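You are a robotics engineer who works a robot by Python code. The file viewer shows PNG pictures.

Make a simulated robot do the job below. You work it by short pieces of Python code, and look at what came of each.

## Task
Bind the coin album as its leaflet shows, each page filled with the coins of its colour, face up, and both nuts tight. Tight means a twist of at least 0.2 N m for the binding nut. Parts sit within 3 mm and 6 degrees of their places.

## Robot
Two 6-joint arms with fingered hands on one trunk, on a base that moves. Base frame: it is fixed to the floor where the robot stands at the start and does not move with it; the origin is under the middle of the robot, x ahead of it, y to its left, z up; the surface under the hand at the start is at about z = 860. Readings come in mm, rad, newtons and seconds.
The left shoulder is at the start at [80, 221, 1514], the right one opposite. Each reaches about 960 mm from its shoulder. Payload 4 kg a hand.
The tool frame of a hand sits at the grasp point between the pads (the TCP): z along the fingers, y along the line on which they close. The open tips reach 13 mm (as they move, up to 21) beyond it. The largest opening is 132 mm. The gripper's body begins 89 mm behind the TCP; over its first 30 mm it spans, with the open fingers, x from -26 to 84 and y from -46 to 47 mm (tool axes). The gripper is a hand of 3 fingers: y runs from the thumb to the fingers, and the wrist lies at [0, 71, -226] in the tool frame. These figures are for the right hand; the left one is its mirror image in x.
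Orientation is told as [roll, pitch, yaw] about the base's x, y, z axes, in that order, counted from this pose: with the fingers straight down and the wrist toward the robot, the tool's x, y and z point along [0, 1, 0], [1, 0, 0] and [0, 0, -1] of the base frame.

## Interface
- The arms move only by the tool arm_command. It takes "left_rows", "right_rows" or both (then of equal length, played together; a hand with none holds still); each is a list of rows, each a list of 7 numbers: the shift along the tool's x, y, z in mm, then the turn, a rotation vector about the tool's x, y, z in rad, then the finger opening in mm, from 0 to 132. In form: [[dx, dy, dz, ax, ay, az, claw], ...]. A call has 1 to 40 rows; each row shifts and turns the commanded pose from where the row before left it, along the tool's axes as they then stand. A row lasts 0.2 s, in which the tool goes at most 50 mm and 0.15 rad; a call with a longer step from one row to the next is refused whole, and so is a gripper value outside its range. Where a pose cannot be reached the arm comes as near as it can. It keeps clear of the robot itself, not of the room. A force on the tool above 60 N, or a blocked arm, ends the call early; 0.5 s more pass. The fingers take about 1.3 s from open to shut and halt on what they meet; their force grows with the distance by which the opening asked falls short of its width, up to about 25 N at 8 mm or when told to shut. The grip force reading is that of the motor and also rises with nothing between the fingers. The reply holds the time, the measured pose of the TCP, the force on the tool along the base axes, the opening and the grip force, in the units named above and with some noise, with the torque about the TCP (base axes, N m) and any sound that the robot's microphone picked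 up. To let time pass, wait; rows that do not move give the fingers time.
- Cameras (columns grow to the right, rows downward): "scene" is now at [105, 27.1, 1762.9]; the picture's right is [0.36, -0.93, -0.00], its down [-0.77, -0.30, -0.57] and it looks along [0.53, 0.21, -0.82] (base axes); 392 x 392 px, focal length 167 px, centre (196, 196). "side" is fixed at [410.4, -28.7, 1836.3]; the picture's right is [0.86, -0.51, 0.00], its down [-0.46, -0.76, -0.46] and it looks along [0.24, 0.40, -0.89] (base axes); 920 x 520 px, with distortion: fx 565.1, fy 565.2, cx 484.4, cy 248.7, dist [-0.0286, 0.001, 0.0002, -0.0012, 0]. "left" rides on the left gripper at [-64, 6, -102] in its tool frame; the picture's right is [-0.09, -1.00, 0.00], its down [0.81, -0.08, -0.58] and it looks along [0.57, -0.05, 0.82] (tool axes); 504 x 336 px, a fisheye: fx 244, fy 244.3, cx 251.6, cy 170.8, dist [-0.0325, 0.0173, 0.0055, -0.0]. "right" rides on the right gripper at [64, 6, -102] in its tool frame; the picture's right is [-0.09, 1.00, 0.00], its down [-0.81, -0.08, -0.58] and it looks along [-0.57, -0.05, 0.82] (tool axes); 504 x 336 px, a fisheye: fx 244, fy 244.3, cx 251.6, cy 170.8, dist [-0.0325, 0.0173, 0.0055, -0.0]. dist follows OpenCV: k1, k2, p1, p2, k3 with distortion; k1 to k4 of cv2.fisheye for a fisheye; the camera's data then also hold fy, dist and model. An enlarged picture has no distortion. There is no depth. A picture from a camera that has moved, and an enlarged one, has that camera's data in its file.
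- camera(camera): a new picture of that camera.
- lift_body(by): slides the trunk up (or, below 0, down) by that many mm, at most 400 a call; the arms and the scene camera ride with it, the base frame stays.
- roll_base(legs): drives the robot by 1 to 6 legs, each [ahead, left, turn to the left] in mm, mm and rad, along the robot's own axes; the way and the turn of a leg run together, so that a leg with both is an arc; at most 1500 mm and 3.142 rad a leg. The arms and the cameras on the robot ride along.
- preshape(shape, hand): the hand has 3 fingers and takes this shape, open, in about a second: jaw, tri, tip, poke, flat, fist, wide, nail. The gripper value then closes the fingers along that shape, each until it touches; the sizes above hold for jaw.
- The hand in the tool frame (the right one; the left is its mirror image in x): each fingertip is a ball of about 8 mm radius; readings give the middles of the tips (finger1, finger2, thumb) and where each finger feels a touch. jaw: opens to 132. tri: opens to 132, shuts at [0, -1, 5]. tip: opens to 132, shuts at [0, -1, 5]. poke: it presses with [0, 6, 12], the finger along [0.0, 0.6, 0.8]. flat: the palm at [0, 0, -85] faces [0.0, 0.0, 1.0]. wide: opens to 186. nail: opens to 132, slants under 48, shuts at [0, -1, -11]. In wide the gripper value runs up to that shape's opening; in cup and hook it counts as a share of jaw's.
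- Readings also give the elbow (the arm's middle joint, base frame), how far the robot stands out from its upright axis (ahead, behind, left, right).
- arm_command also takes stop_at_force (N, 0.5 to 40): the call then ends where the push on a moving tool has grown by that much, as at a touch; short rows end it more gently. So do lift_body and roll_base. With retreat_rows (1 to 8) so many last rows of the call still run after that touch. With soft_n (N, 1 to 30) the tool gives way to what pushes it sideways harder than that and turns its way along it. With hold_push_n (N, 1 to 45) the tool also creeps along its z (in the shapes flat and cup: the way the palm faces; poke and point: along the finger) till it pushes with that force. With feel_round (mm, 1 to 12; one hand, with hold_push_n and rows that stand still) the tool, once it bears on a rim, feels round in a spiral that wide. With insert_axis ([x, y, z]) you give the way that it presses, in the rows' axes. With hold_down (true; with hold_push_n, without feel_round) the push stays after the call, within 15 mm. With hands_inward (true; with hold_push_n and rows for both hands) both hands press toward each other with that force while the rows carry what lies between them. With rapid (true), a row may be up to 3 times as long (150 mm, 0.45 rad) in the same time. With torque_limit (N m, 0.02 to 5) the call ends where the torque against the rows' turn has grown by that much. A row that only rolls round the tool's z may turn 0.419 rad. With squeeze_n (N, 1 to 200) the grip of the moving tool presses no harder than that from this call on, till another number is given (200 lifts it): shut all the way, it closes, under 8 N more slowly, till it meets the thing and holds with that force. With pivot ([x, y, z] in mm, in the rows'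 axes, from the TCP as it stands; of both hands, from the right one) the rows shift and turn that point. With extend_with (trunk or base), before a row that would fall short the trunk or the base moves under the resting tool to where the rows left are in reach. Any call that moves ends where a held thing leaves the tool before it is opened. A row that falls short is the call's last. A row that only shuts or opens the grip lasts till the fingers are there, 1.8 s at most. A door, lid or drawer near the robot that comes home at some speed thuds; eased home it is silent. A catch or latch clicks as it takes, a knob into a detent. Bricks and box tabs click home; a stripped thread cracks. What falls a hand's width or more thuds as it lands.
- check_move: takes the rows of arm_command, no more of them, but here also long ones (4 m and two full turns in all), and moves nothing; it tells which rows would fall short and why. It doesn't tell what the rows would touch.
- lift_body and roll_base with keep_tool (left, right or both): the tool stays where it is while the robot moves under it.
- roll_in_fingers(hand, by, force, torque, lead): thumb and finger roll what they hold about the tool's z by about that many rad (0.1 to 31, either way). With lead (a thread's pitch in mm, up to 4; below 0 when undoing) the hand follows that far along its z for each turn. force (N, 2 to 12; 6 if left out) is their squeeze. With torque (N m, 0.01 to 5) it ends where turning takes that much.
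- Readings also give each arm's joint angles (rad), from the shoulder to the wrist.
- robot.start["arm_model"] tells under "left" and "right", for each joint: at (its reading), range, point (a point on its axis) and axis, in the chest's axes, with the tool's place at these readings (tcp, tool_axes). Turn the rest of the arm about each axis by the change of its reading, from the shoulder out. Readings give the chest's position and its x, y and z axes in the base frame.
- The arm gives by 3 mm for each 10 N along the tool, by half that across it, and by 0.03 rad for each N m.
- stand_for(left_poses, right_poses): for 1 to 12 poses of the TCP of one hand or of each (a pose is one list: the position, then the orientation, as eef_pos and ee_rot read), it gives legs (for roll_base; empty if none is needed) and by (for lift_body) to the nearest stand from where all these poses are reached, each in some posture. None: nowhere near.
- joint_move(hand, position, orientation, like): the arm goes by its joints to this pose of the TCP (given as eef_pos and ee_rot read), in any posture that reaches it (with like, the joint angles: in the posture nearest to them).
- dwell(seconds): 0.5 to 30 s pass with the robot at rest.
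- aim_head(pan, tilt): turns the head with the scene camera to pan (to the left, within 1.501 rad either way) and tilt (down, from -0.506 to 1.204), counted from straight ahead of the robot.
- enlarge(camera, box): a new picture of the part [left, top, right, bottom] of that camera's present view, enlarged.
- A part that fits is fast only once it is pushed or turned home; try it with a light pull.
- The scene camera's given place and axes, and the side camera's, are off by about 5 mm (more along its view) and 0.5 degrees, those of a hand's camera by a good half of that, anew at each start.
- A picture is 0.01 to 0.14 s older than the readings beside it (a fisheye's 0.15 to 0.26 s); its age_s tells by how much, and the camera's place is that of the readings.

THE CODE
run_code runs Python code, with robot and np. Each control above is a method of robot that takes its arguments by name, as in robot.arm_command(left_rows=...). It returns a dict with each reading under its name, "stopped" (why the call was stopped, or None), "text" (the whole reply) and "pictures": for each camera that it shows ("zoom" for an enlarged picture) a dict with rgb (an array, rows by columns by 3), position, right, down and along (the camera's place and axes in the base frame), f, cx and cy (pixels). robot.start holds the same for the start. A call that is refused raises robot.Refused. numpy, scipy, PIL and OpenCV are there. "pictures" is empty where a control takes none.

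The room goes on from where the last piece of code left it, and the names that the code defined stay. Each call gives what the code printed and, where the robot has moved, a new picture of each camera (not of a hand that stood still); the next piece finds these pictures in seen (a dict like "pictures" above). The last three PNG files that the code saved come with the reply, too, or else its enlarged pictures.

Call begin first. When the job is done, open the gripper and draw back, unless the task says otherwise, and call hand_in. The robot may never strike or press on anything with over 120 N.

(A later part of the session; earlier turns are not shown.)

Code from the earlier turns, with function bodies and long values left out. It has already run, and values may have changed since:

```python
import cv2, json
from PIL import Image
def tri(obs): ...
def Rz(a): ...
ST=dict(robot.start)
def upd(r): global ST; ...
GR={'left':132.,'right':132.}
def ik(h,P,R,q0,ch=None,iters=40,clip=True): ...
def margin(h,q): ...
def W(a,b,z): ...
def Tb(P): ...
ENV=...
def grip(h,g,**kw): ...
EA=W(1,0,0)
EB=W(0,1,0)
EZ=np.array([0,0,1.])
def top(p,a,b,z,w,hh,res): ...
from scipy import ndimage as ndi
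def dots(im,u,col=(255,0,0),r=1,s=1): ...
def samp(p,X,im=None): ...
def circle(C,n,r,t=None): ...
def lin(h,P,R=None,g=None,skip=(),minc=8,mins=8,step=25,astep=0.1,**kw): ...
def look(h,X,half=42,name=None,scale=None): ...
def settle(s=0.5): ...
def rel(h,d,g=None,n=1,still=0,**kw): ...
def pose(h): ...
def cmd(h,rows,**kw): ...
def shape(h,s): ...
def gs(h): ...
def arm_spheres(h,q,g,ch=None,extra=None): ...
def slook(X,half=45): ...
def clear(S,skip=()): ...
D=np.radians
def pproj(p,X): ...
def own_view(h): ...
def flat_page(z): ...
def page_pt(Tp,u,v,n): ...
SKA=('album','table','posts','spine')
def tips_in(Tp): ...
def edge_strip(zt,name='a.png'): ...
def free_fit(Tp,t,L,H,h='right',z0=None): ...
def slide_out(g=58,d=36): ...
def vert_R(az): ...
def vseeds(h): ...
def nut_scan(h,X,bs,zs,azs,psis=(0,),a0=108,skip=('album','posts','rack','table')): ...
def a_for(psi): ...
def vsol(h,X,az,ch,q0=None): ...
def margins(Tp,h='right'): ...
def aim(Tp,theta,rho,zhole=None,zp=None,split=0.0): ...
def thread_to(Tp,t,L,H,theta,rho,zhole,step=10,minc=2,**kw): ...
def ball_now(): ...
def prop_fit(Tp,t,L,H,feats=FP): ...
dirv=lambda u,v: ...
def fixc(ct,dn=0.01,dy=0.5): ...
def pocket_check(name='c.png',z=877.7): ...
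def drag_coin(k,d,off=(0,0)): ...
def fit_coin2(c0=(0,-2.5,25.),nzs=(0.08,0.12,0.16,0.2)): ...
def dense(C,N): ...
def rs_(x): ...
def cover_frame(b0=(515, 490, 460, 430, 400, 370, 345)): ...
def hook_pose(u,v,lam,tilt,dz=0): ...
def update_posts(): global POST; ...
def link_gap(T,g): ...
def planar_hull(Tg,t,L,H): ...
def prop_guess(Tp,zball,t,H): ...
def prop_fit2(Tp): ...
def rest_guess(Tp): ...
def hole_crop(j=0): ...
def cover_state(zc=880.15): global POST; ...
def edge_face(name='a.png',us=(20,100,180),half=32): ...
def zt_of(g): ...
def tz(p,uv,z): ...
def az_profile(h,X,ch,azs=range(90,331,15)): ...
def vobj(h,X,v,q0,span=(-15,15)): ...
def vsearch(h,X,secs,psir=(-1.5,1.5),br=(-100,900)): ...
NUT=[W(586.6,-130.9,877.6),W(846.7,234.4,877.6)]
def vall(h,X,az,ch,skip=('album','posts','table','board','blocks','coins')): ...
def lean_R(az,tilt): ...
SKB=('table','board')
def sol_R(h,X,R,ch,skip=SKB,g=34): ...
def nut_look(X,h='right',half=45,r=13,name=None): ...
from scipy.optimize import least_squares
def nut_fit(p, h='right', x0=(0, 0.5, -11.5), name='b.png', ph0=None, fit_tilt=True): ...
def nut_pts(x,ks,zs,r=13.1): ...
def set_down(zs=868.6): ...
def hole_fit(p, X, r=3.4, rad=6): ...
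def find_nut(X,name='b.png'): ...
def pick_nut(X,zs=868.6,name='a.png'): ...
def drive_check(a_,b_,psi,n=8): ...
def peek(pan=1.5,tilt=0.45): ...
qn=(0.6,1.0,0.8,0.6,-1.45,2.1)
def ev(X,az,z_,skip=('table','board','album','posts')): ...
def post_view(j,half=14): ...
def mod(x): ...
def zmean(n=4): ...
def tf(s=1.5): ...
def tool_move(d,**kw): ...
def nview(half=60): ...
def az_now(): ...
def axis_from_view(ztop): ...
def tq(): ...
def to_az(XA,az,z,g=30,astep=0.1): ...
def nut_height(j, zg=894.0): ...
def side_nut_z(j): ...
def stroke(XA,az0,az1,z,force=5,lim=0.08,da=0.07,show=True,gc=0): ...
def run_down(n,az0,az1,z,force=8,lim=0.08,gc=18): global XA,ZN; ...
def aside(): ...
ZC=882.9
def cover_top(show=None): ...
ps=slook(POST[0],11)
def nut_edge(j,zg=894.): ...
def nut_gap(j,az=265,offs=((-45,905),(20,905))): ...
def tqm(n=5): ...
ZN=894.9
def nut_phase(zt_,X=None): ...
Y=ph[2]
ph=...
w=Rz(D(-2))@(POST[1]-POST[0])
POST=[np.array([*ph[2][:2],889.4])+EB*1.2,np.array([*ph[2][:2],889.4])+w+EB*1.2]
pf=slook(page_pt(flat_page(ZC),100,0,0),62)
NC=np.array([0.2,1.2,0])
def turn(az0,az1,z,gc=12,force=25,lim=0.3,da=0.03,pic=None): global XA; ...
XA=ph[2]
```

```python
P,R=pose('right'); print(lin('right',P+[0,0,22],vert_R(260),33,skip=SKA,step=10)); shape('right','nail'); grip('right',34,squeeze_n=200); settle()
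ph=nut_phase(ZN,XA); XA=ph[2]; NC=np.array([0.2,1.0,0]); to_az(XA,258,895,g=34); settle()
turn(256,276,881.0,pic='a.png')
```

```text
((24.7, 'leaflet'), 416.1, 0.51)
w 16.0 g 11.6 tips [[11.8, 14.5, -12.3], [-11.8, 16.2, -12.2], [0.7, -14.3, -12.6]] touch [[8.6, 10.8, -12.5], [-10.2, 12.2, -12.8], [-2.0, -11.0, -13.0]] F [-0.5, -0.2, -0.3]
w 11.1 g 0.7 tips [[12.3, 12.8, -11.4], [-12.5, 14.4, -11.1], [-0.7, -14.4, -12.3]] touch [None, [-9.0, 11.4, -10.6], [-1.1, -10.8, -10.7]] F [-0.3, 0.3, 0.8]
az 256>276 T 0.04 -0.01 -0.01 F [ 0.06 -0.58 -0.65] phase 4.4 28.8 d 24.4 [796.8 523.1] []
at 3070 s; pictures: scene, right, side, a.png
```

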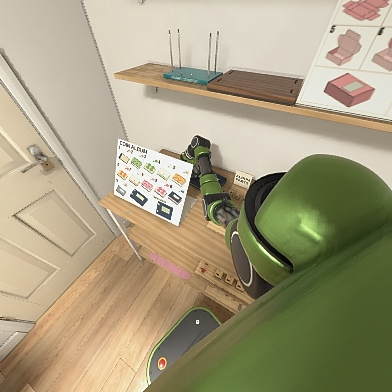

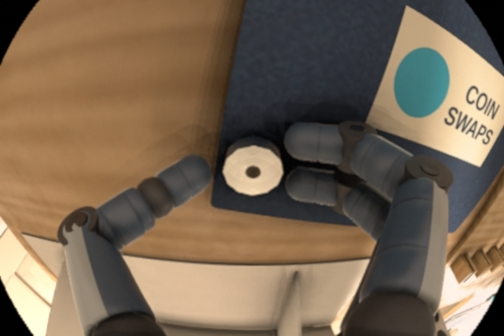

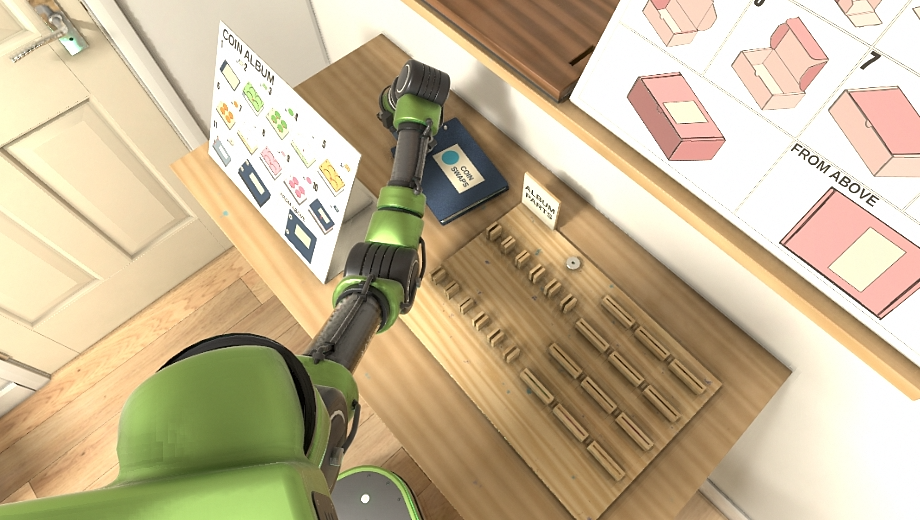

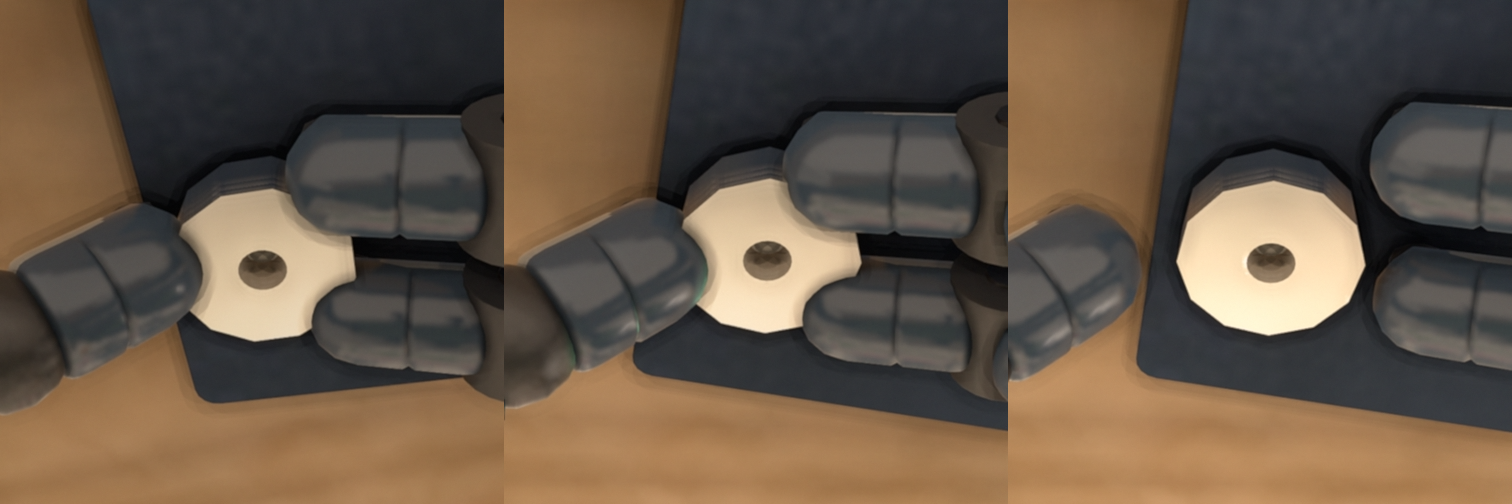

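```python
def snap():
    r=upd(robot.dwell(seconds=0.5)); R=pose('right')[1]; t=np.array(r['right_fingertips'])
    print('w',r['right_width'],'g',r['right_gripper_force'],'y',t[:,1].tolist(),'z',t[:,2].tolist(),'touch',[None if x is None else x[2] for x in (r.get('right_touch') or [])] if 'right_touch' in r['text'] else None,'F',(R.T@np.array(r['right_mean force'])).round(1),'Tz',round(float((R.T@np.array(r['right_wrist_torque']))[2]),2),'az',az_now())
ph0=nut_phase(ZN,XA); XA=ph0[2]; to_az(XA,284,881.0,g=33); settle(); Y=nut_phase(ZN,XA)[2]; print(ph0[:2],Tb(Y-XA)); snap()
cmd('right',[[0,0,0,0,0,0,g] for g in(22,16,9,9)],squeeze_n=25)
for i in range(4): snap()
for i in range(8):
    r=cmd('right',[[0,0,0,0,0,0.03,9]]*2,torque_limit=0.2,pivot=[*map(float,NC)]); snap()
    if tq()[2]<-0.2 or r['stopped']: break
b=nview(75)['rgb']; cmd('right',[[0,0,0,0,0,0,33]]*2); settle(); ph1=nut_phase(ZN,XA); XA=ph1[2]; print(ph1[:2],Tb(XA))
Image.fromarray(np.hstack([b,nview(75)['rgb']])).save('a.png')
```

```text
(28.8, 0.016) [-1.3  1.   0. ]
w 32.3 g 0.2 y [23.7, 23.7, -24.8] z [-9.8, -11.3, -11.9] touch None F [-0.   0.   0.3] Tz -0.02 az 284.0
w 17.7 g 25.0 y [15.5, 18.6, -14.2] z [-10.5, -9.8, -16.3] touch [-3.7, -5.0, -7.3] F [ 0.2  1.5 -5.7] Tz 0.03 az 284.0
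w 17.7 g 24.6 y [15.5, 18.6, -14.2] z [-10.5, -9.8, -16.3] touch [-5.0, -4.8, -8.0] F [-0.   2.  -5.8] Tz 0.04 az 284.0
w 17.3 g 25.2 y [15.5, 18.6, -14.2] z [-10.5, -9.8, -16.3] touch [-4.1, -5.4, -7.4] F [-0.   2.1 -5.5] Tz 0.01 az 284.0
w 17.3 g 24.5 y [15.5, 18.6, -13.8] z [-10.5, -9.8, -14.9] touch [-4.2, -4.2, -7.6] F [-0.4  2.7 -6.5] Tz 0.0 az 284.1
w 16.0 g 23.0 y [13.6, 18.0, -14.1] z [-12.5, -11.0, -13.6] touch [-3.6, -3.7, -7.1] F [ 0.3  3.  -7.5] Tz -0.1 az 280.8
w 16.0 g 22.4 y [13.6, 16.7, -14.1] z [-12.5, -11.7, -13.6] touch [-4.6, -4.1, -5.7] F [ 1.9  2.5 -8.8] Tz -0.19 az 277.3
w 16.1 g 22.5 y [13.0, 16.7, -14.1] z [-13.9, -11.7, -13.6] touch [-5.7, -3.9, -5.4] F [  2.2   2.5 -10. ] Tz -0.29 az 274.0
(28.1, 0.014) [796.163 522.498 894.9  ]
at 3084 s; pictures: scene, right, side, a.png
```

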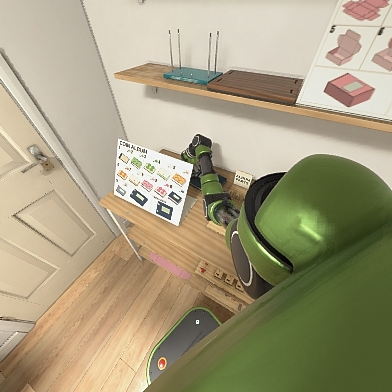

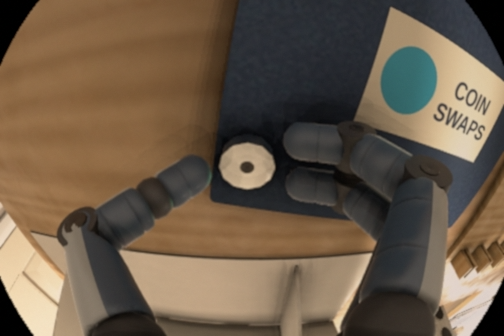

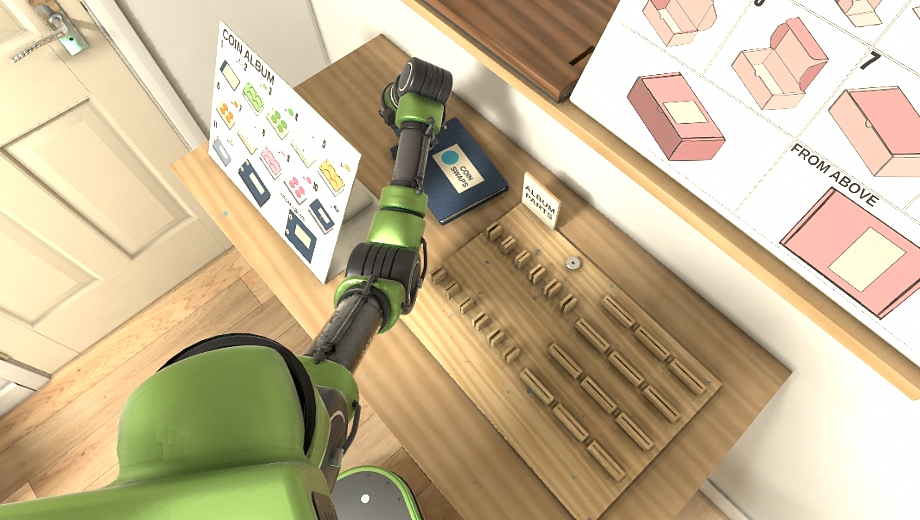

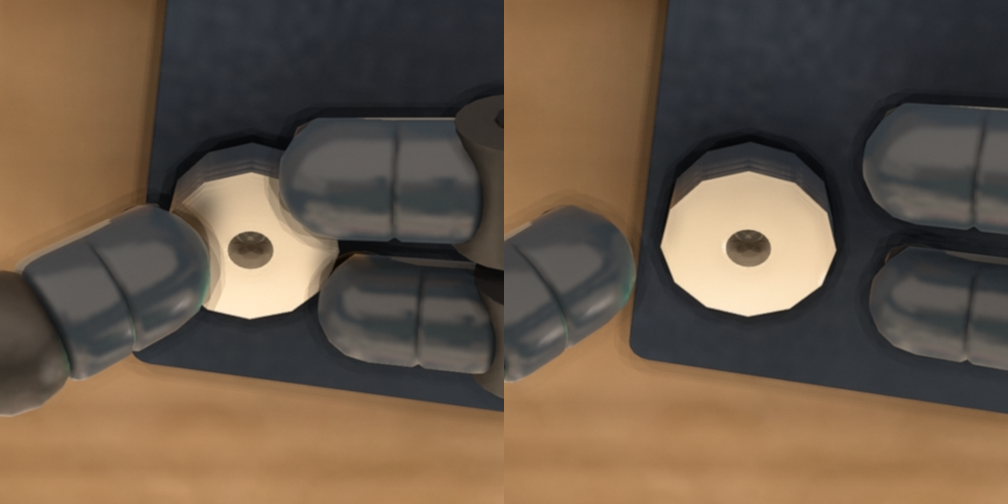

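```python
aside(); print(lin('right',W(800,130,925),vert_R(240),GR['right'],skip=SKB,step=20)); settle()
def refit_album(yaw):
    global POST
    pf=slook(POST[1],25); Y,s=hole_fit(pf,np.array([*XA[:2],ZN])) if False else (None,None)
    w=Rz(D(yaw))@EA*90.3; n0=np.array([*XA[:2],889.4])+EB*1.3; POST=[n0,n0+w]
    pf=slook((POST[0]+POST[1])/2,35); im=pf['rgb'].copy()
    for j in(0,1): dots(im,pproj(pf,circle(POST[j],EZ,2.1)[::3]),(0,0,255))
    Image.fromarray(im).save('b.png'); Image.fromarray(edge_strip(ZC)).save('c.png'); return pf
pf=refit_album(-10)
```

```text
((34.8, 'leaflet'), 418.2, 0.48)
((10.9, 'posts'), 412.8, 0.19)
((17.9, 'blocks'), 413.9, 0.19)
at 3091 s; pictures: scene, right, side, b.png, c.png
```

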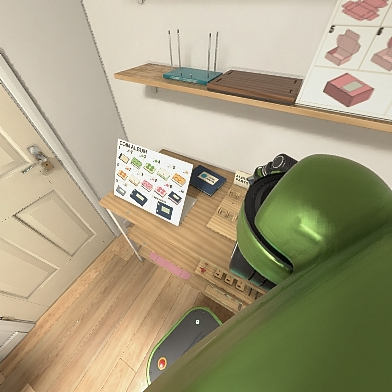

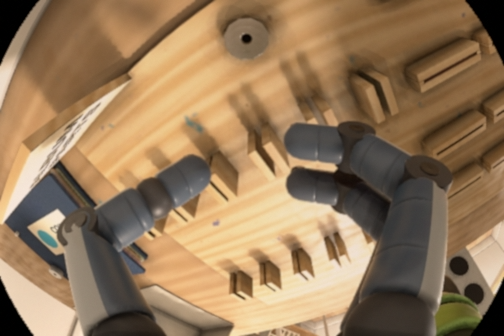

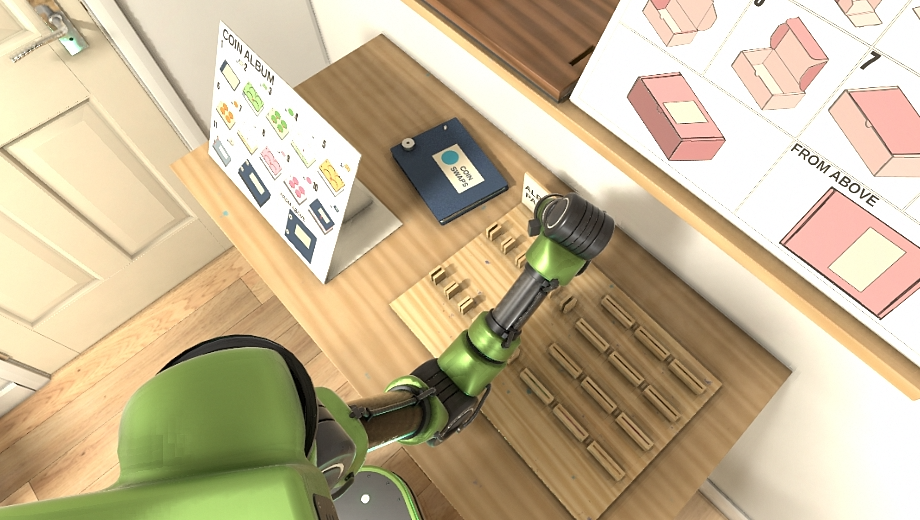

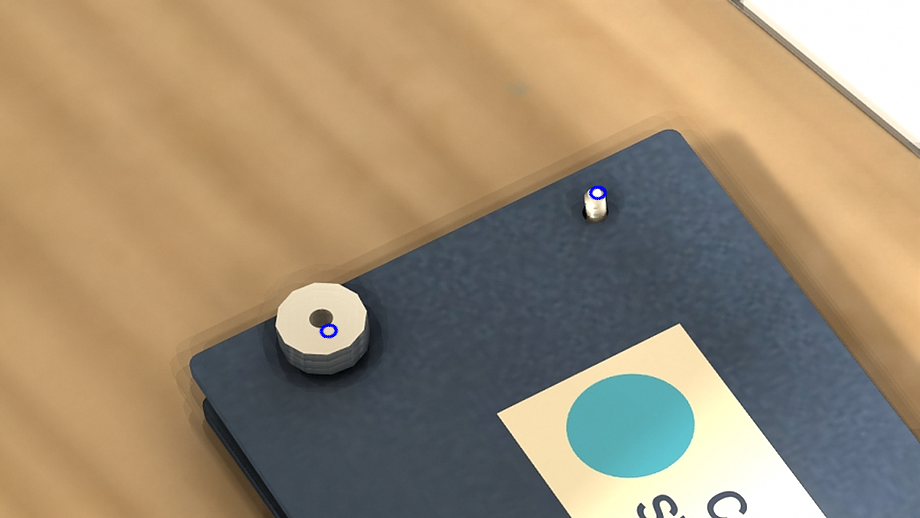

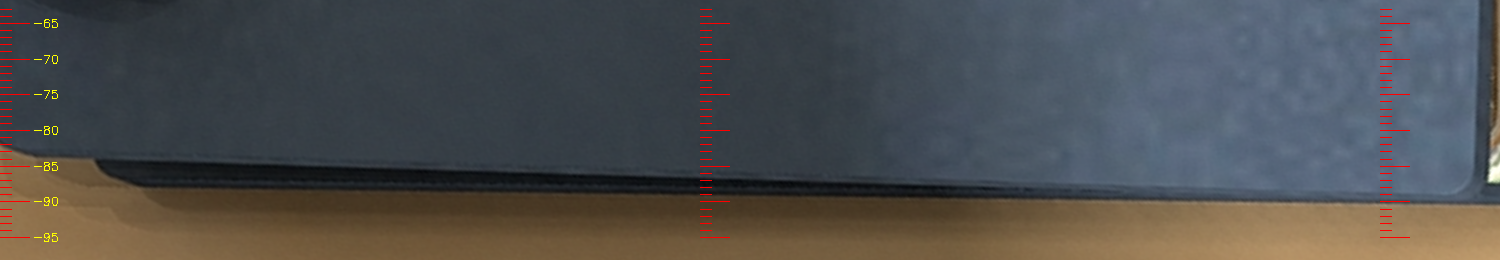

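```python
update_posts(); update_posts(); side_nut_z(0); cover_top()
Image.fromarray(edge_strip(ZC)).save('c.png')
# the loose nut: two-view height of its top
ph_=look('right',NUT[1],45); Yh,s=hole_fit(ph_,NUT[1]); Image.fromarray(ph_['rgb']).save('a.png')
Ys=W(844.325,103.055,877.6); X_,res=tri([(ph_,pproj(ph_,Yh)),(ps,pproj(ps,Ys))]); print('loose nut top',Tb(X_),res)
print(Tb(Yh),Tb(np.array(ph_['position'])))
```

```text
edge at u=12: -82.38 slope -0.0125 0.02
[[795.4, 525.5, 889.4], [884.1, 508.7, 889.4]] yaw -10.72
edge at u=12: -81.25 slope -0.0001 0.02
edge at u=12: -81.25 slope -0.0001 0.02
[[795.5, 525.4, 889.4], [884.2, 508.6, 889.4]] yaw -10.72
edge at u=12: -81.37 slope -0.0000 0.02
nut top z 894.27 off line 0.05
far edge offset: at holes -1.19, middle -2.56, fore -4.19; turn -0.89 deg (rms 0.07) | hinge offset 0.65 turn -0.99
loose nut top [842.981 102.511 880.39 ] [0.11433318332693994, 0.11433318332712822]
[842.825 102.755 877.6  ] [ 848.956   95.57  1023.782]
at 3091 s; pictures: c.png, a.png
```

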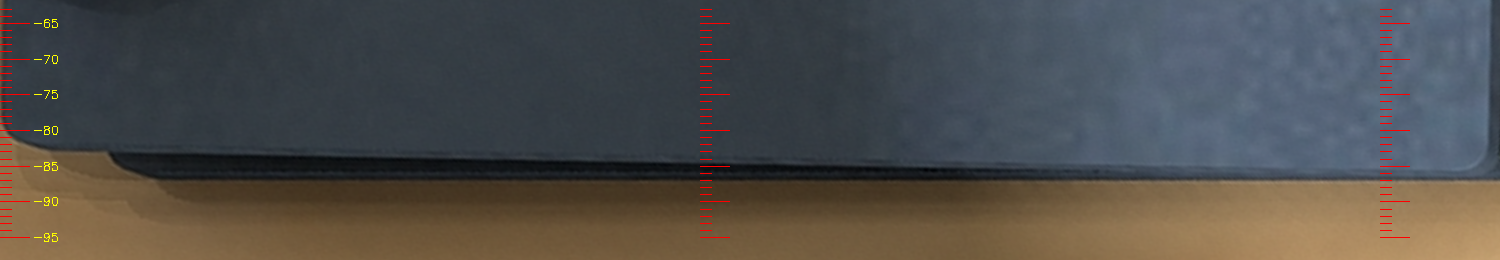

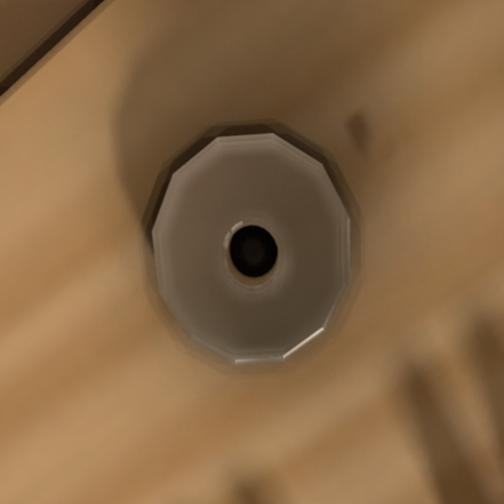

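```python
NUT[1]=X_.copy(); ENV['posts']=([780,495,860],[900,540,896]); ENV['album']=([718,305,850],[930,550,884])
def push_pose(u,v,az,g=70,zb=881.2):
    R=vert_R(az); return page_pt(flat_page(zb),u,v,0)-R@np.array([12,g/2+8,5]),R
for az in(255,265,275,285):
    for g in(60,90):
        P,R=push_pose(141,-98,az,g); q,e=ik('right',P,R,qn); q2,e=ik('right',P+[0,0,45],R,qn)
        print(az,g,round(margin('right',q),2),clear(arm_spheres('right',q,g),SKA),round(margin('right',q2),2),clear(arm_spheres('right',q2,g),SKA))
```

```text
255 60 0.4 (17.0, 'leaflet') 0.35 (9.0, 'leaflet')
255 90 0.39 (15.6, 'strut') 0.35 (3.4, 'leaflet')
265 60 0.43 (18.6, 'strut') 0.33 (14.3, 'leaflet')
265 90 0.45 (8.4, 'strut') 0.36 (6.7, 'leaflet')
275 60 0.35 (14.2, 'strut') 0.26 (14.2, 'strut')
275 90 0.38 (8.4, 'strut') 0.28 (8.4, 'strut')
285 60 0.27 (8.0, 'strut') 0.18 (8.0, 'strut')
285 90 0.29 (-1.2, 'strut') 0.2 (-1.2, 'strut')
at 3091 s; pictures: none, as the robot has not moved
```

```python
ZN=894.6
def to_nut(j,az,g=34):
    global XA
    R=vert_R(az); P=pose('right')[0]
    if Tb(P)[1]<280: lin('right',W(790,300,932),vert_R(255),g,skip=SKB,step=20)
    lin('right',np.array([*POST[j][:2],932.]),R,g,skip=SKB,step=20); lin('right',np.array([*POST[j][:2],903.])-R@NC,R,g,skip=SKA,step=10); settle()
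    ph=nut_phase(ZN,POST[j].copy()); XA=ph[2]; print(ph[:2],Tb(XA))
def firm_turn(az0,steps,da,z=881.0,tmax=0.3,gc=9,force=25):
    global XA
    to_az(XA,az0,z,g=33); settle(); ph0=nut_phase(ZN,XA)
    if np.linalg.norm((ph0[2]-XA)[:2])>1.0: XA=(XA+2*ph0[2])/3; to_az(XA,az0,z,g=33); settle()
    cmd('right',[[0,0,0,0,0,0,g] for g in(22,16,gc,gc)],squeeze_n=force); snap()
    for i in range(steps):
        r=cmd('right',[[0,0,0,0,0,da/2,gc]]*2,torque_limit=0.25,pivot=[*map(float,NC)]); snap()
        snd=[l for l in r['text'].split('\n') if 'sound' in l or 'hear' in l or 'crack' in l]
        if snd: print(snd)
        if abs(tq()[2])>tmax or r['stopped']: break
    T=tqm(4); b=nview(75)['rgb']; cmd('right',[[0,0,0,0,0,0,33]]*2); settle(); ph1=nut_phase(ZN,XA); XA=ph1[2]; print('held T',T,'free T',tqm(3),'phase',ph0[0],ph1[0],'d',round((ph1[0]-ph0[0]+15)%30-15,1),Tb(XA))
    Image.fromarray(np.hstack([b,nview(75)['rgb']])).save('a.png')
to_nut(0,256)
firm_turn(254,8,-0.06,tmax=0.42)
```

```text
(28.0, 0.012) [794.868 523.217 894.6  ]
w 15.2 g 21.4 y [15.4, 12.9, -13.9] z [-12.4, -12.7, -13.4] touch [-12.5, -11.7, -14.0] F [-1.6 -0.9 -0.3] Tz 0.01 az 254.3
w 15.1 g 19.4 y [15.4, 12.9, -13.9] z [-12.4, -12.7, -13.4] touch [-12.5, -12.0, -13.2] F [-0.9 -1.1  0. ] Tz 0.02 az 257.2
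w 15.2 g 19.0 y [15.4, 12.9, -13.9] z [-12.4, -12.7, -13.4] touch [-11.9, -11.5, -14.6] F [-1.7  1.   0.4] Tz 0.09 az 260.6
w 15.1 g 19.1 y [15.4, 12.1, -13.9] z [-12.4, -11.5, -13.4] touch [-11.8, -11.9, -14.6] F [-0.8 -0.1 -0.2] Tz 0.06 az 264.2
w 14.6 g 17.2 y [15.4, 12.1, -13.9] z [-12.4, -11.5, -13.4] touch [-11.6, -12.6, -13.6] F [-1.5  0.   0.2] Tz 0.1 az 267.7
w 14.5 g 17.3 y [14.6, 12.1, -13.9] z [-11.6, -11.5, -13.4] touch [-12.3, -12.1, -14.6] F [ 0.1 -1.1 -0. ] Tz 0.1 az 270.9
w 14.4 g 17.3 y [14.6, 12.1, -13.9] z [-11.6, -11.5, -13.4] touch [-12.1, -11.5, -14.1] F [-0.3 -1.5  1.6] Tz 0.15 az 274.3
w 14.5 g 16.8 y [14.6, 12.1, -13.9] z [-11.6, -11.5, -13.4] touch [-12.0, -12.2, -13.6] F [-0.  -1.8 -0.1] Tz 0.11 az 277.8
w 14.5 g 17.7 y [14.6, 12.1, -13.9] z [-11.6, -11.5, -13.4] touch [-12.3, -12.4, -13.9] F [-0.  -1.5  0.4] Tz 0.16 az 281.1
held T [-0.027 -0.021  0.167] free T [-0.007  0.015  0.003] phase 27.9 28.2 d 0.3 [795.968 523.417 894.6  ]
at 3119 s; pictures: scene, right, side, a.png
```

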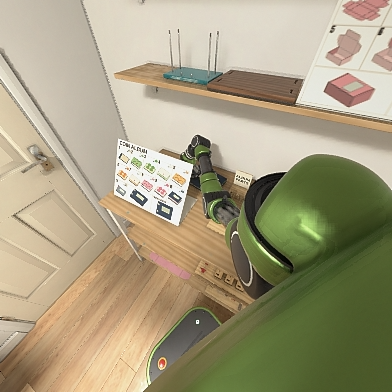

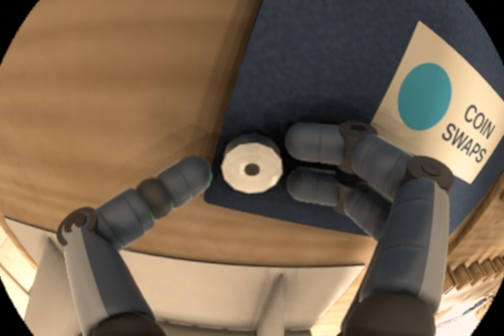

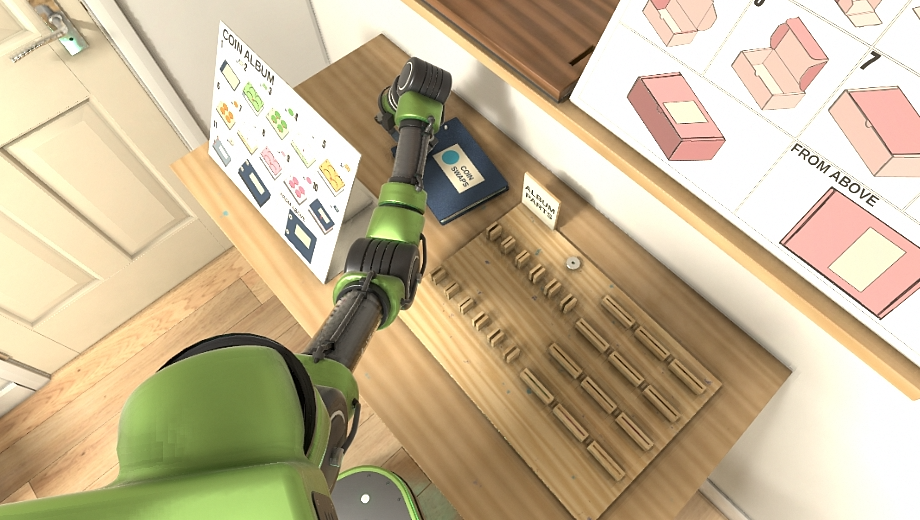

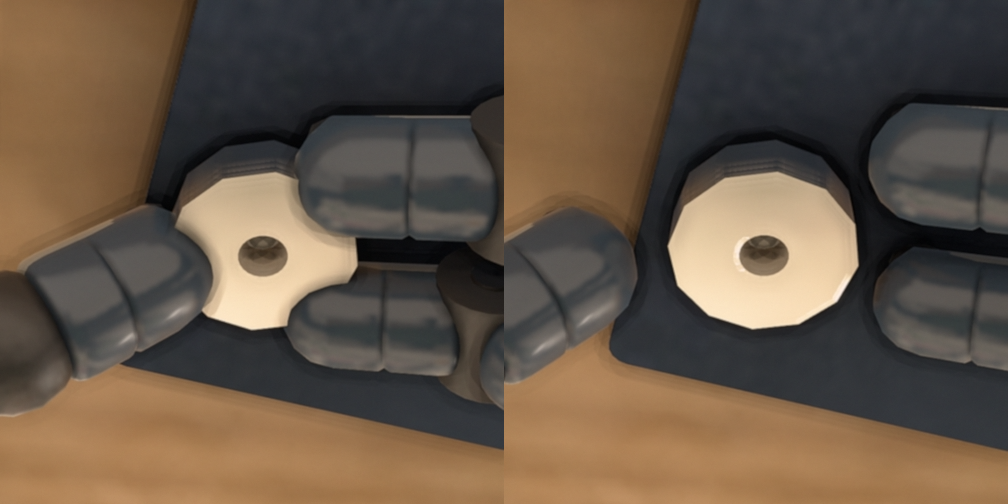

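```python
firm_turn(254,8,-0.06,z=882.8,tmax=0.42)
```

```text
w 19.1 g 24.5 y [17.6, 16.6, -13.6] z [-11.2, -10.7, -17.2] touch [-5.7, -4.6, -8.5] F [-0.6  0.6 -2.4] Tz -0.01 az 254.1
w 18.7 g 25.1 y [17.6, 16.6, -13.3] z [-11.2, -10.7, -16.0] touch [-4.8, -5.1, -7.3] F [-0.1 -0.5 -3.9] Tz 0.19 az 257.3
w 18.6 g 25.1 y [17.6, 16.3, -13.3] z [-11.2, -11.4, -16.0] touch [-4.7, -3.9, -6.7] F [-0.9 -1.1 -5. ] Tz 0.16 az 260.7
w 18.6 g 24.9 y [17.6, 16.3, -13.3] z [-11.2, -11.4, -16.0] touch [-4.1, -3.9, -7.6] F [-3.3  1.2 -5. ] Tz 0.18 az 264.0
w 18.7 g 25.4 y [17.6, 16.3, -13.3] z [-11.2, -11.4, -16.0] touch [-4.0, -4.0, -7.5] F [-2.3  0.8 -5.5] Tz 0.14 az 267.5
w 18.8 g 24.8 y [17.7, 16.3, -13.8] z [-11.8, -11.4, -16.6] touch [-4.5, -3.9, -7.9] F [-4.1  1.5 -3.5] Tz 0.14 az 271.2
w 18.8 g 25.1 y [17.7, 15.4, -12.8] z [-11.8, -11.6, -17.1] touch [-3.9, -3.8, -8.1] F [-4.7  2.1 -5.4] Tz 0.16 az 274.5
w 19.0 g 25.0 y [19.3, 15.4, -12.8] z [-11.0, -11.6, -17.1] touch [-3.7, -4.0, -8.7] F [-4.8  2.1 -6.1] Tz 0.19 az 277.7
w 19.1 g 24.9 y [19.3, 15.4, -12.8] z [-11.0, -11.6, -17.1] touch [-4.6, -4.2, -7.9] F [-3.8 -1.  -4.9] Tz 0.22 az 281.3
held T [ 0.054 -0.043  0.218] free T [ 0.003  0.009 -0.003] phase 28.4 3.1 d 4.7 [798.768 523.917 894.6  ]
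at 3140 s; pictures: scene, right, side, a.png
```

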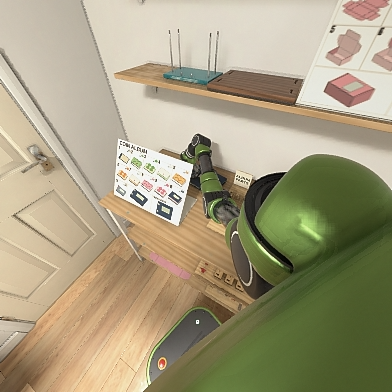

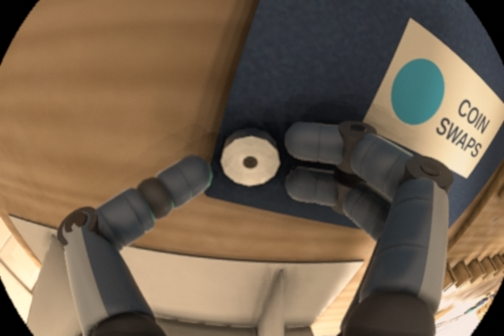

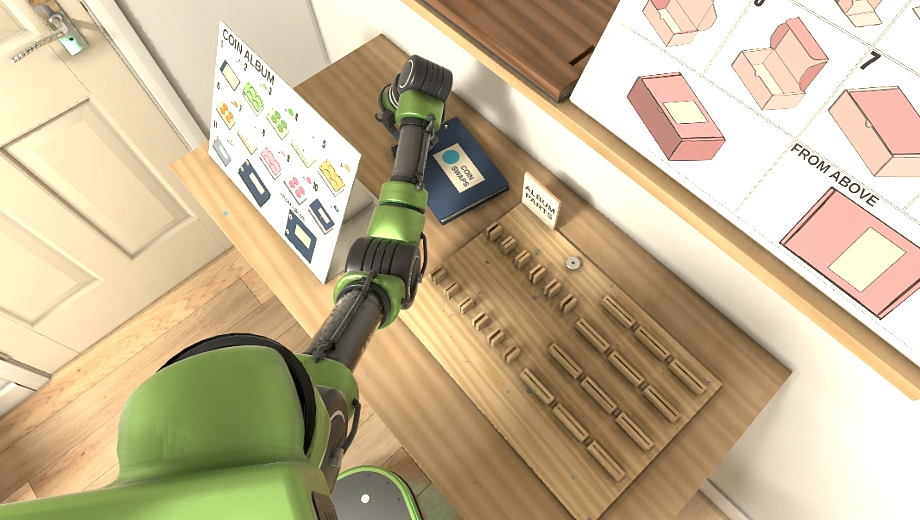

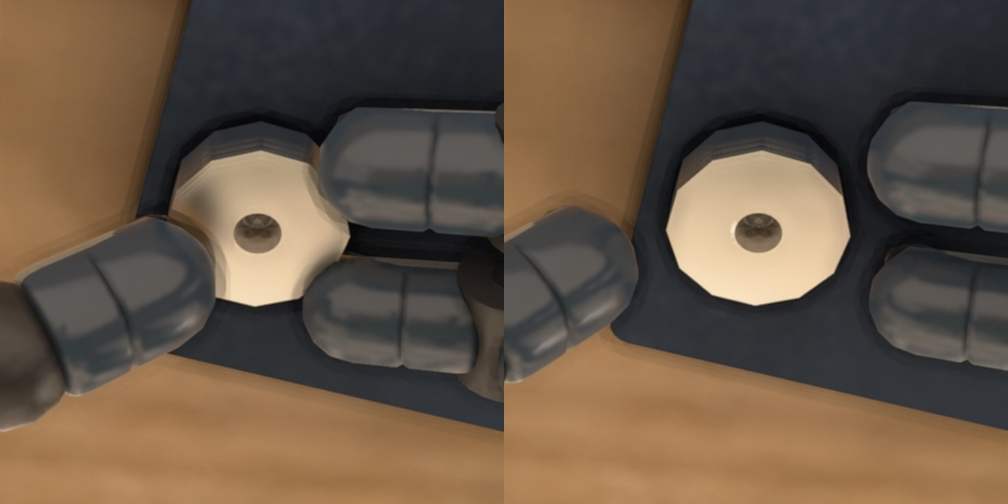

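```python
aside(); print(lin('right',W(800,130,925),vert_R(240),GR['right'],skip=SKB,step=20)); settle()
def refit(n0=None):
    global POST
    # far post by its bright tip, searched widely; heading from the back cover's edge
    p=slook(POST[1],25); best=None; im=top(p,*Tb(POST[1]),301,301,0.1).astype(np.float32).sum(2)
    yy,xx=np.mgrid[-35:36,-35:36]; d=np.hypot(xx,yy); K=(d<21).astype(np.float32); K/=K.sum(); K2=((d>23)&(d<31)).astype(np.float32); K-=K2/K2.sum()
    s=cv2.filter2D(im,-1,K); j,i=np.unravel_index(s[35:-35,35:-35].argmax(),(231,231)); far=POST[1]-EB*(i+35-150)*0.1-EA*(j+35-150)*0.1
    ps_=slook(POST[0],16); Y,_=hole_fit(ps_,np.array([*POST[0][:2],894.25]),rad=9); w=far-Y; w[2]=0; POST=[far-w/np.linalg.norm(w)*90.3,far]
    update_posts(); update_posts()
refit(); side_nut_z(0); cover_top()
def side_phase(j,zt_=894.25):
    p=slook(POST[j],14); Y,s=hole_fit(p,np.array([*POST[j][:2],zt_]),rad=4)
    g=np.log(top(p,*Tb(Y),400,400,0.08).astype(np.float32)[...,0]+10); rs=np.arange(11.3,14.6,0.04); an=np.radians(np.arange(0,360,3.))
    o=np.array([rs[ndi.gaussian_filter1d(ndi.map_coordinates(g,[199.5-rs/0.08*np.cos(a_),199.5-rs/0.08*np.sin(a_)],order=1),2.5,order=1).argmin()] for a_ in an])
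    mod=lambda x:x[0]*np.cos(np.pi/12)/np.cos((an-x[1])%(np.pi/6)-np.pi/12)+x[2]*np.cos(an)+x[3]*np.sin(an)
    b_=min((least_squares(lambda x:mod(x)-o,[13.1,ph,0,0],loss='cauchy',f_scale=0.06) for ph in(0,0.13,0.26,0.39)),key=lambda s:s.cost)
    w=Tb(POST[1]-POST[0]); yaw=np.degrees(np.arctan2(w[1],w[0])); ph=np.degrees(b_.x[1])%30; print('phase %.1f on album %.1f'%(ph,(ph-yaw)%30))
side_phase(0); print('earlier: on album',(6.1+7.17)%30,(28.1+10.72)%30)
for az in(255,265,275):
    for g in(6,20):
        P,R=push_pose(141,-98,az,g); q,e=ik('right',P,R,qn); q2,e=ik('right',P+[0,0,35],R,qn)
        print(az,g,round(margin('right',q),2),clear(arm_spheres('right',q,g),SKA),round(margin('right',q2),2),clear(arm_spheres('right',q2,g),SKA))
```

```text
((30.7, 'leaflet'), 419.2, 0.44)
((18.3, 'posts'), 412.8, 0.19)
((17.9, 'blocks'), 413.0, 0.19)
edge at u=12: -81.45 slope 0.0003 0.02
[[797.7, 525.5, 889.4], [886.3, 508.2, 889.4]] yaw -11.02
edge at u=12: -81.34 slope 0.0001 0.02
edge at u=12: -81.35 slope 0.0002 0.02
[[797.7, 525.5, 889.4], [886.3, 508.2, 889.4]] yaw -11.01
edge at u=12: -81.35 slope -0.0000 0.01
nut top z 894.17 off line 0.00
far edge offset: at holes -1.03, middle -2.14, fore -3.45; turn -0.72 deg (rms 0.08) | hinge offset 0.43 turn -0.78
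phase 3.3 on album 14.3
earlier: on album 13.27 8.82
255 6 0.41 (18.9, 'leaflet') 0.38 (17.5, 'leaflet')
255 20 0.41 (17.5, 'leaflet') 0.38 (16.0, 'leaflet')
265 6 0.39 (23.0, 'leafbase') 0.31 (28.4, 'leaflet')
265 20 0.4 (23.0, 'leafbase') 0.32 (25.8, 'leaflet')
275 6 0.31 (23.1, 'leafbase') 0.24 (32.3, 'strut')
275 20 0.32 (23.1, 'leafbase') 0.25 (27.2, 'strut')
at 3148 s; pictures: scene, right, side, 3698_zoom.png, 3699_zoom.png, 3700_zoom.png
```

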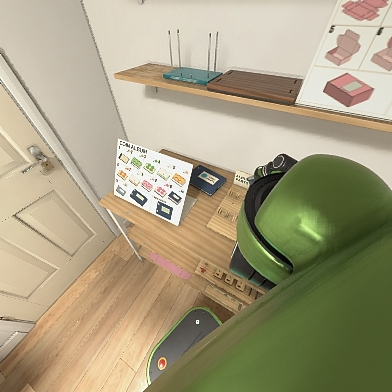

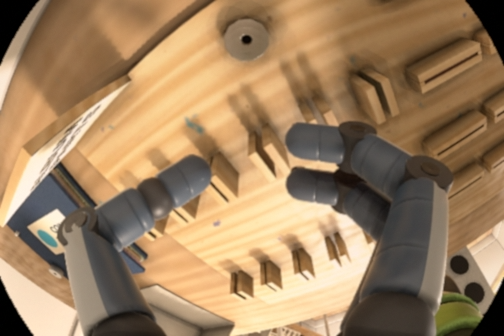

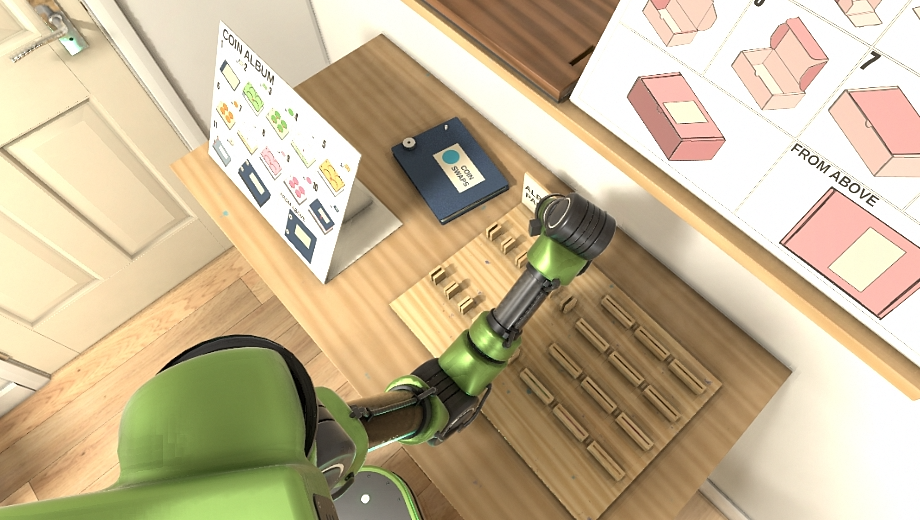

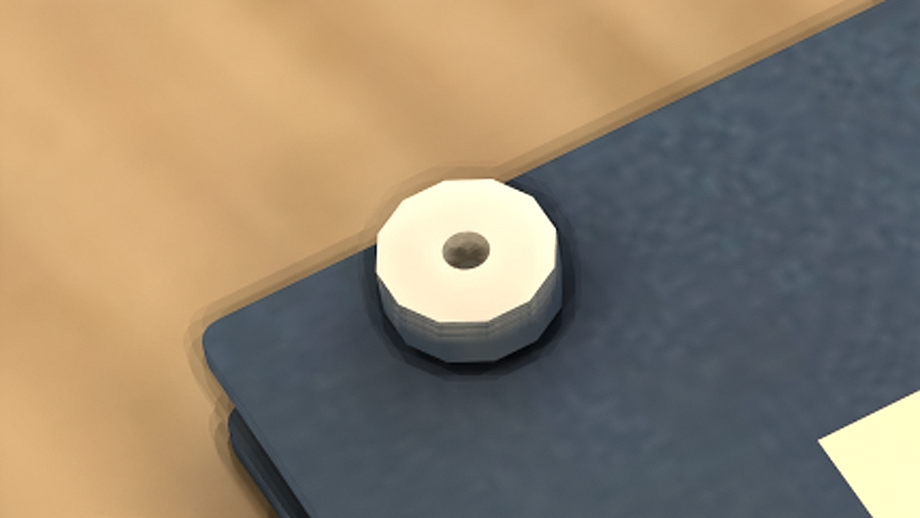

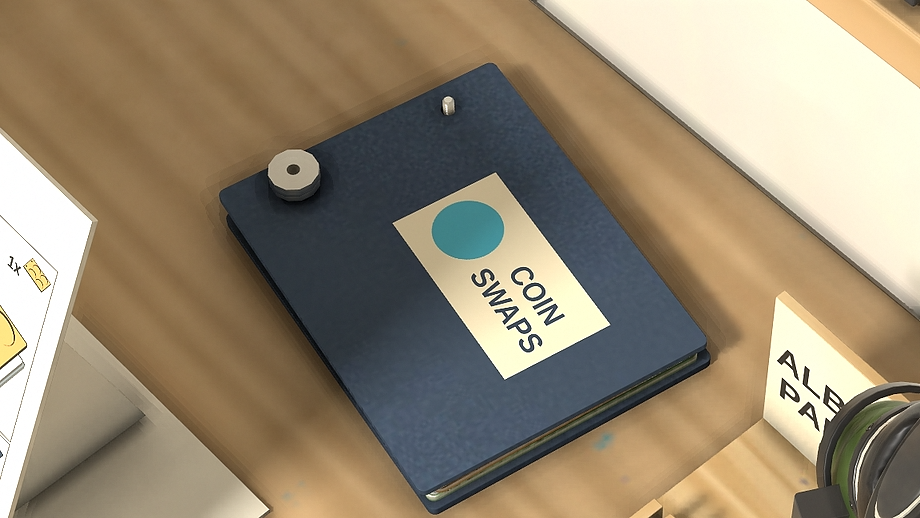

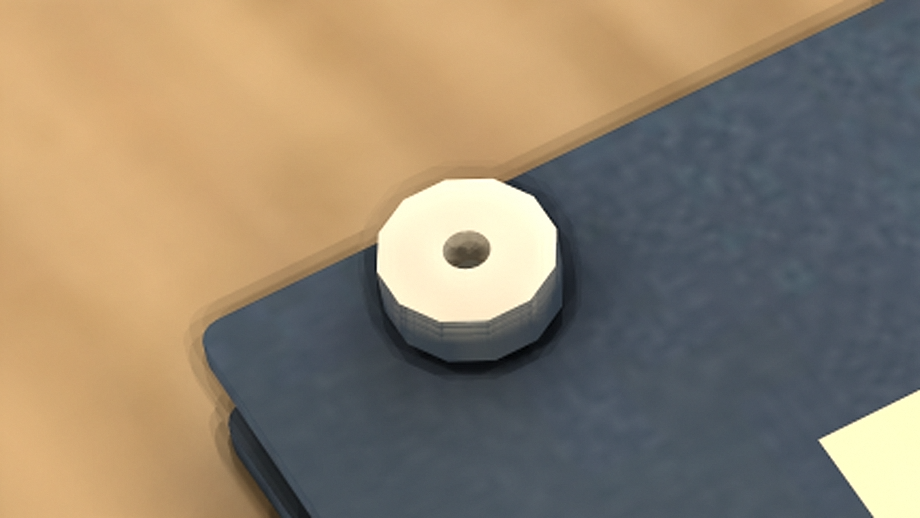

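```python
print(lin('right',W(770,300,940),vert_R(255),33,skip=SKB,step=20)); shape('right','jaw'); grip('right',20,squeeze_n=200)
P,R=push_pose(141,-99,265,20); print(lin('right',P+[0,0,40],R,20,skip=SKA,step=15)); print(lin('right',P,R,20,skip=SKA,step=8,stop_at_force=2)); settle(); tips_in(flat_page(881.2))
def edge_in_hand(u=141):
    Tf=flat_page(ZC); p=look('right',page_pt(Tf,u-30,-82,0),70); ds=np.arange(-90,-76,0.05); o=[]
    for uu in(u-62,u-56,u-50):
        g=np.log(samp(p,np.array([[page_pt(Tf,uu+du,d,0) for d in ds] for du in(-1,0,1)]))[...,0]+8).mean(0); o.append(ds[np.nanargmin(ndi.gaussian_filter1d(g,4,order=1)[8:-8])+8])
    return np.round(o,2),p
e,p=edge_in_hand(); print(e); Image.fromarray(own_view('right')['rgb']).resize((1008,1008),Image.BICUBIC).save('a.png')
Vd=flat_page(ZC)[1][:,1]
for d in(4,2,1.2,1.2,1.2):
    rel('right',Vd*d,n=3); F=tf(1); tips_in(flat_page(881.2)); print(F,edge_in_hand()[0],ST.get('right_touch') if 'right_touch' in ST['text'] else None)
```

```text
((19.2, 'blocks'), 413.7, 0.2)
((26.3, 'leaflet'), 405.2, 0.23)
((22.3, 'leafbase'), 403.0, 0.34)
[[140.8, -98.6, -0.1], [143.8, -123.7, 0.0], [104.7, -114.7, 1.0]]
[-82.2 -82.3 -82.4]
[[141.0, -94.5, 0.2], [143.9, -119.6, 0.4], [104.8, -110.7, 1.4]]
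[-0.03 -0.09  0.03] [-82.05 -82.15 -82.25] None
[[140.8, -92.5, 0.7], [143.8, -117.6, 0.9], [104.7, -108.7, 1.8]]
[ 0.07  0.17 -0.3 ] [-82.7  -82.85 -82.95] None
[[140.5, -91.5, 0.7], [143.5, -116.6, 0.8], [104.4, -107.6, 1.8]]
[-0.24  0.26  0.2 ] [-82.6 -82.7 -82.8] None
[[140.4, -90.0, 0.4], [143.4, -115.1, 0.6], [104.3, -106.1, 1.6]]
[-0.4  -0.21  0.31] [-81.5  -81.55 -81.6 ] None
[[140.3, -88.7, 0.4], [143.3, -113.9, 0.5], [104.2, -104.9, 1.5]]
[-0.18  0.24  0.23] [-80.4  -80.45 -80.5 ] None
at 3168 s; pictures: scene, right, side, a.png
```

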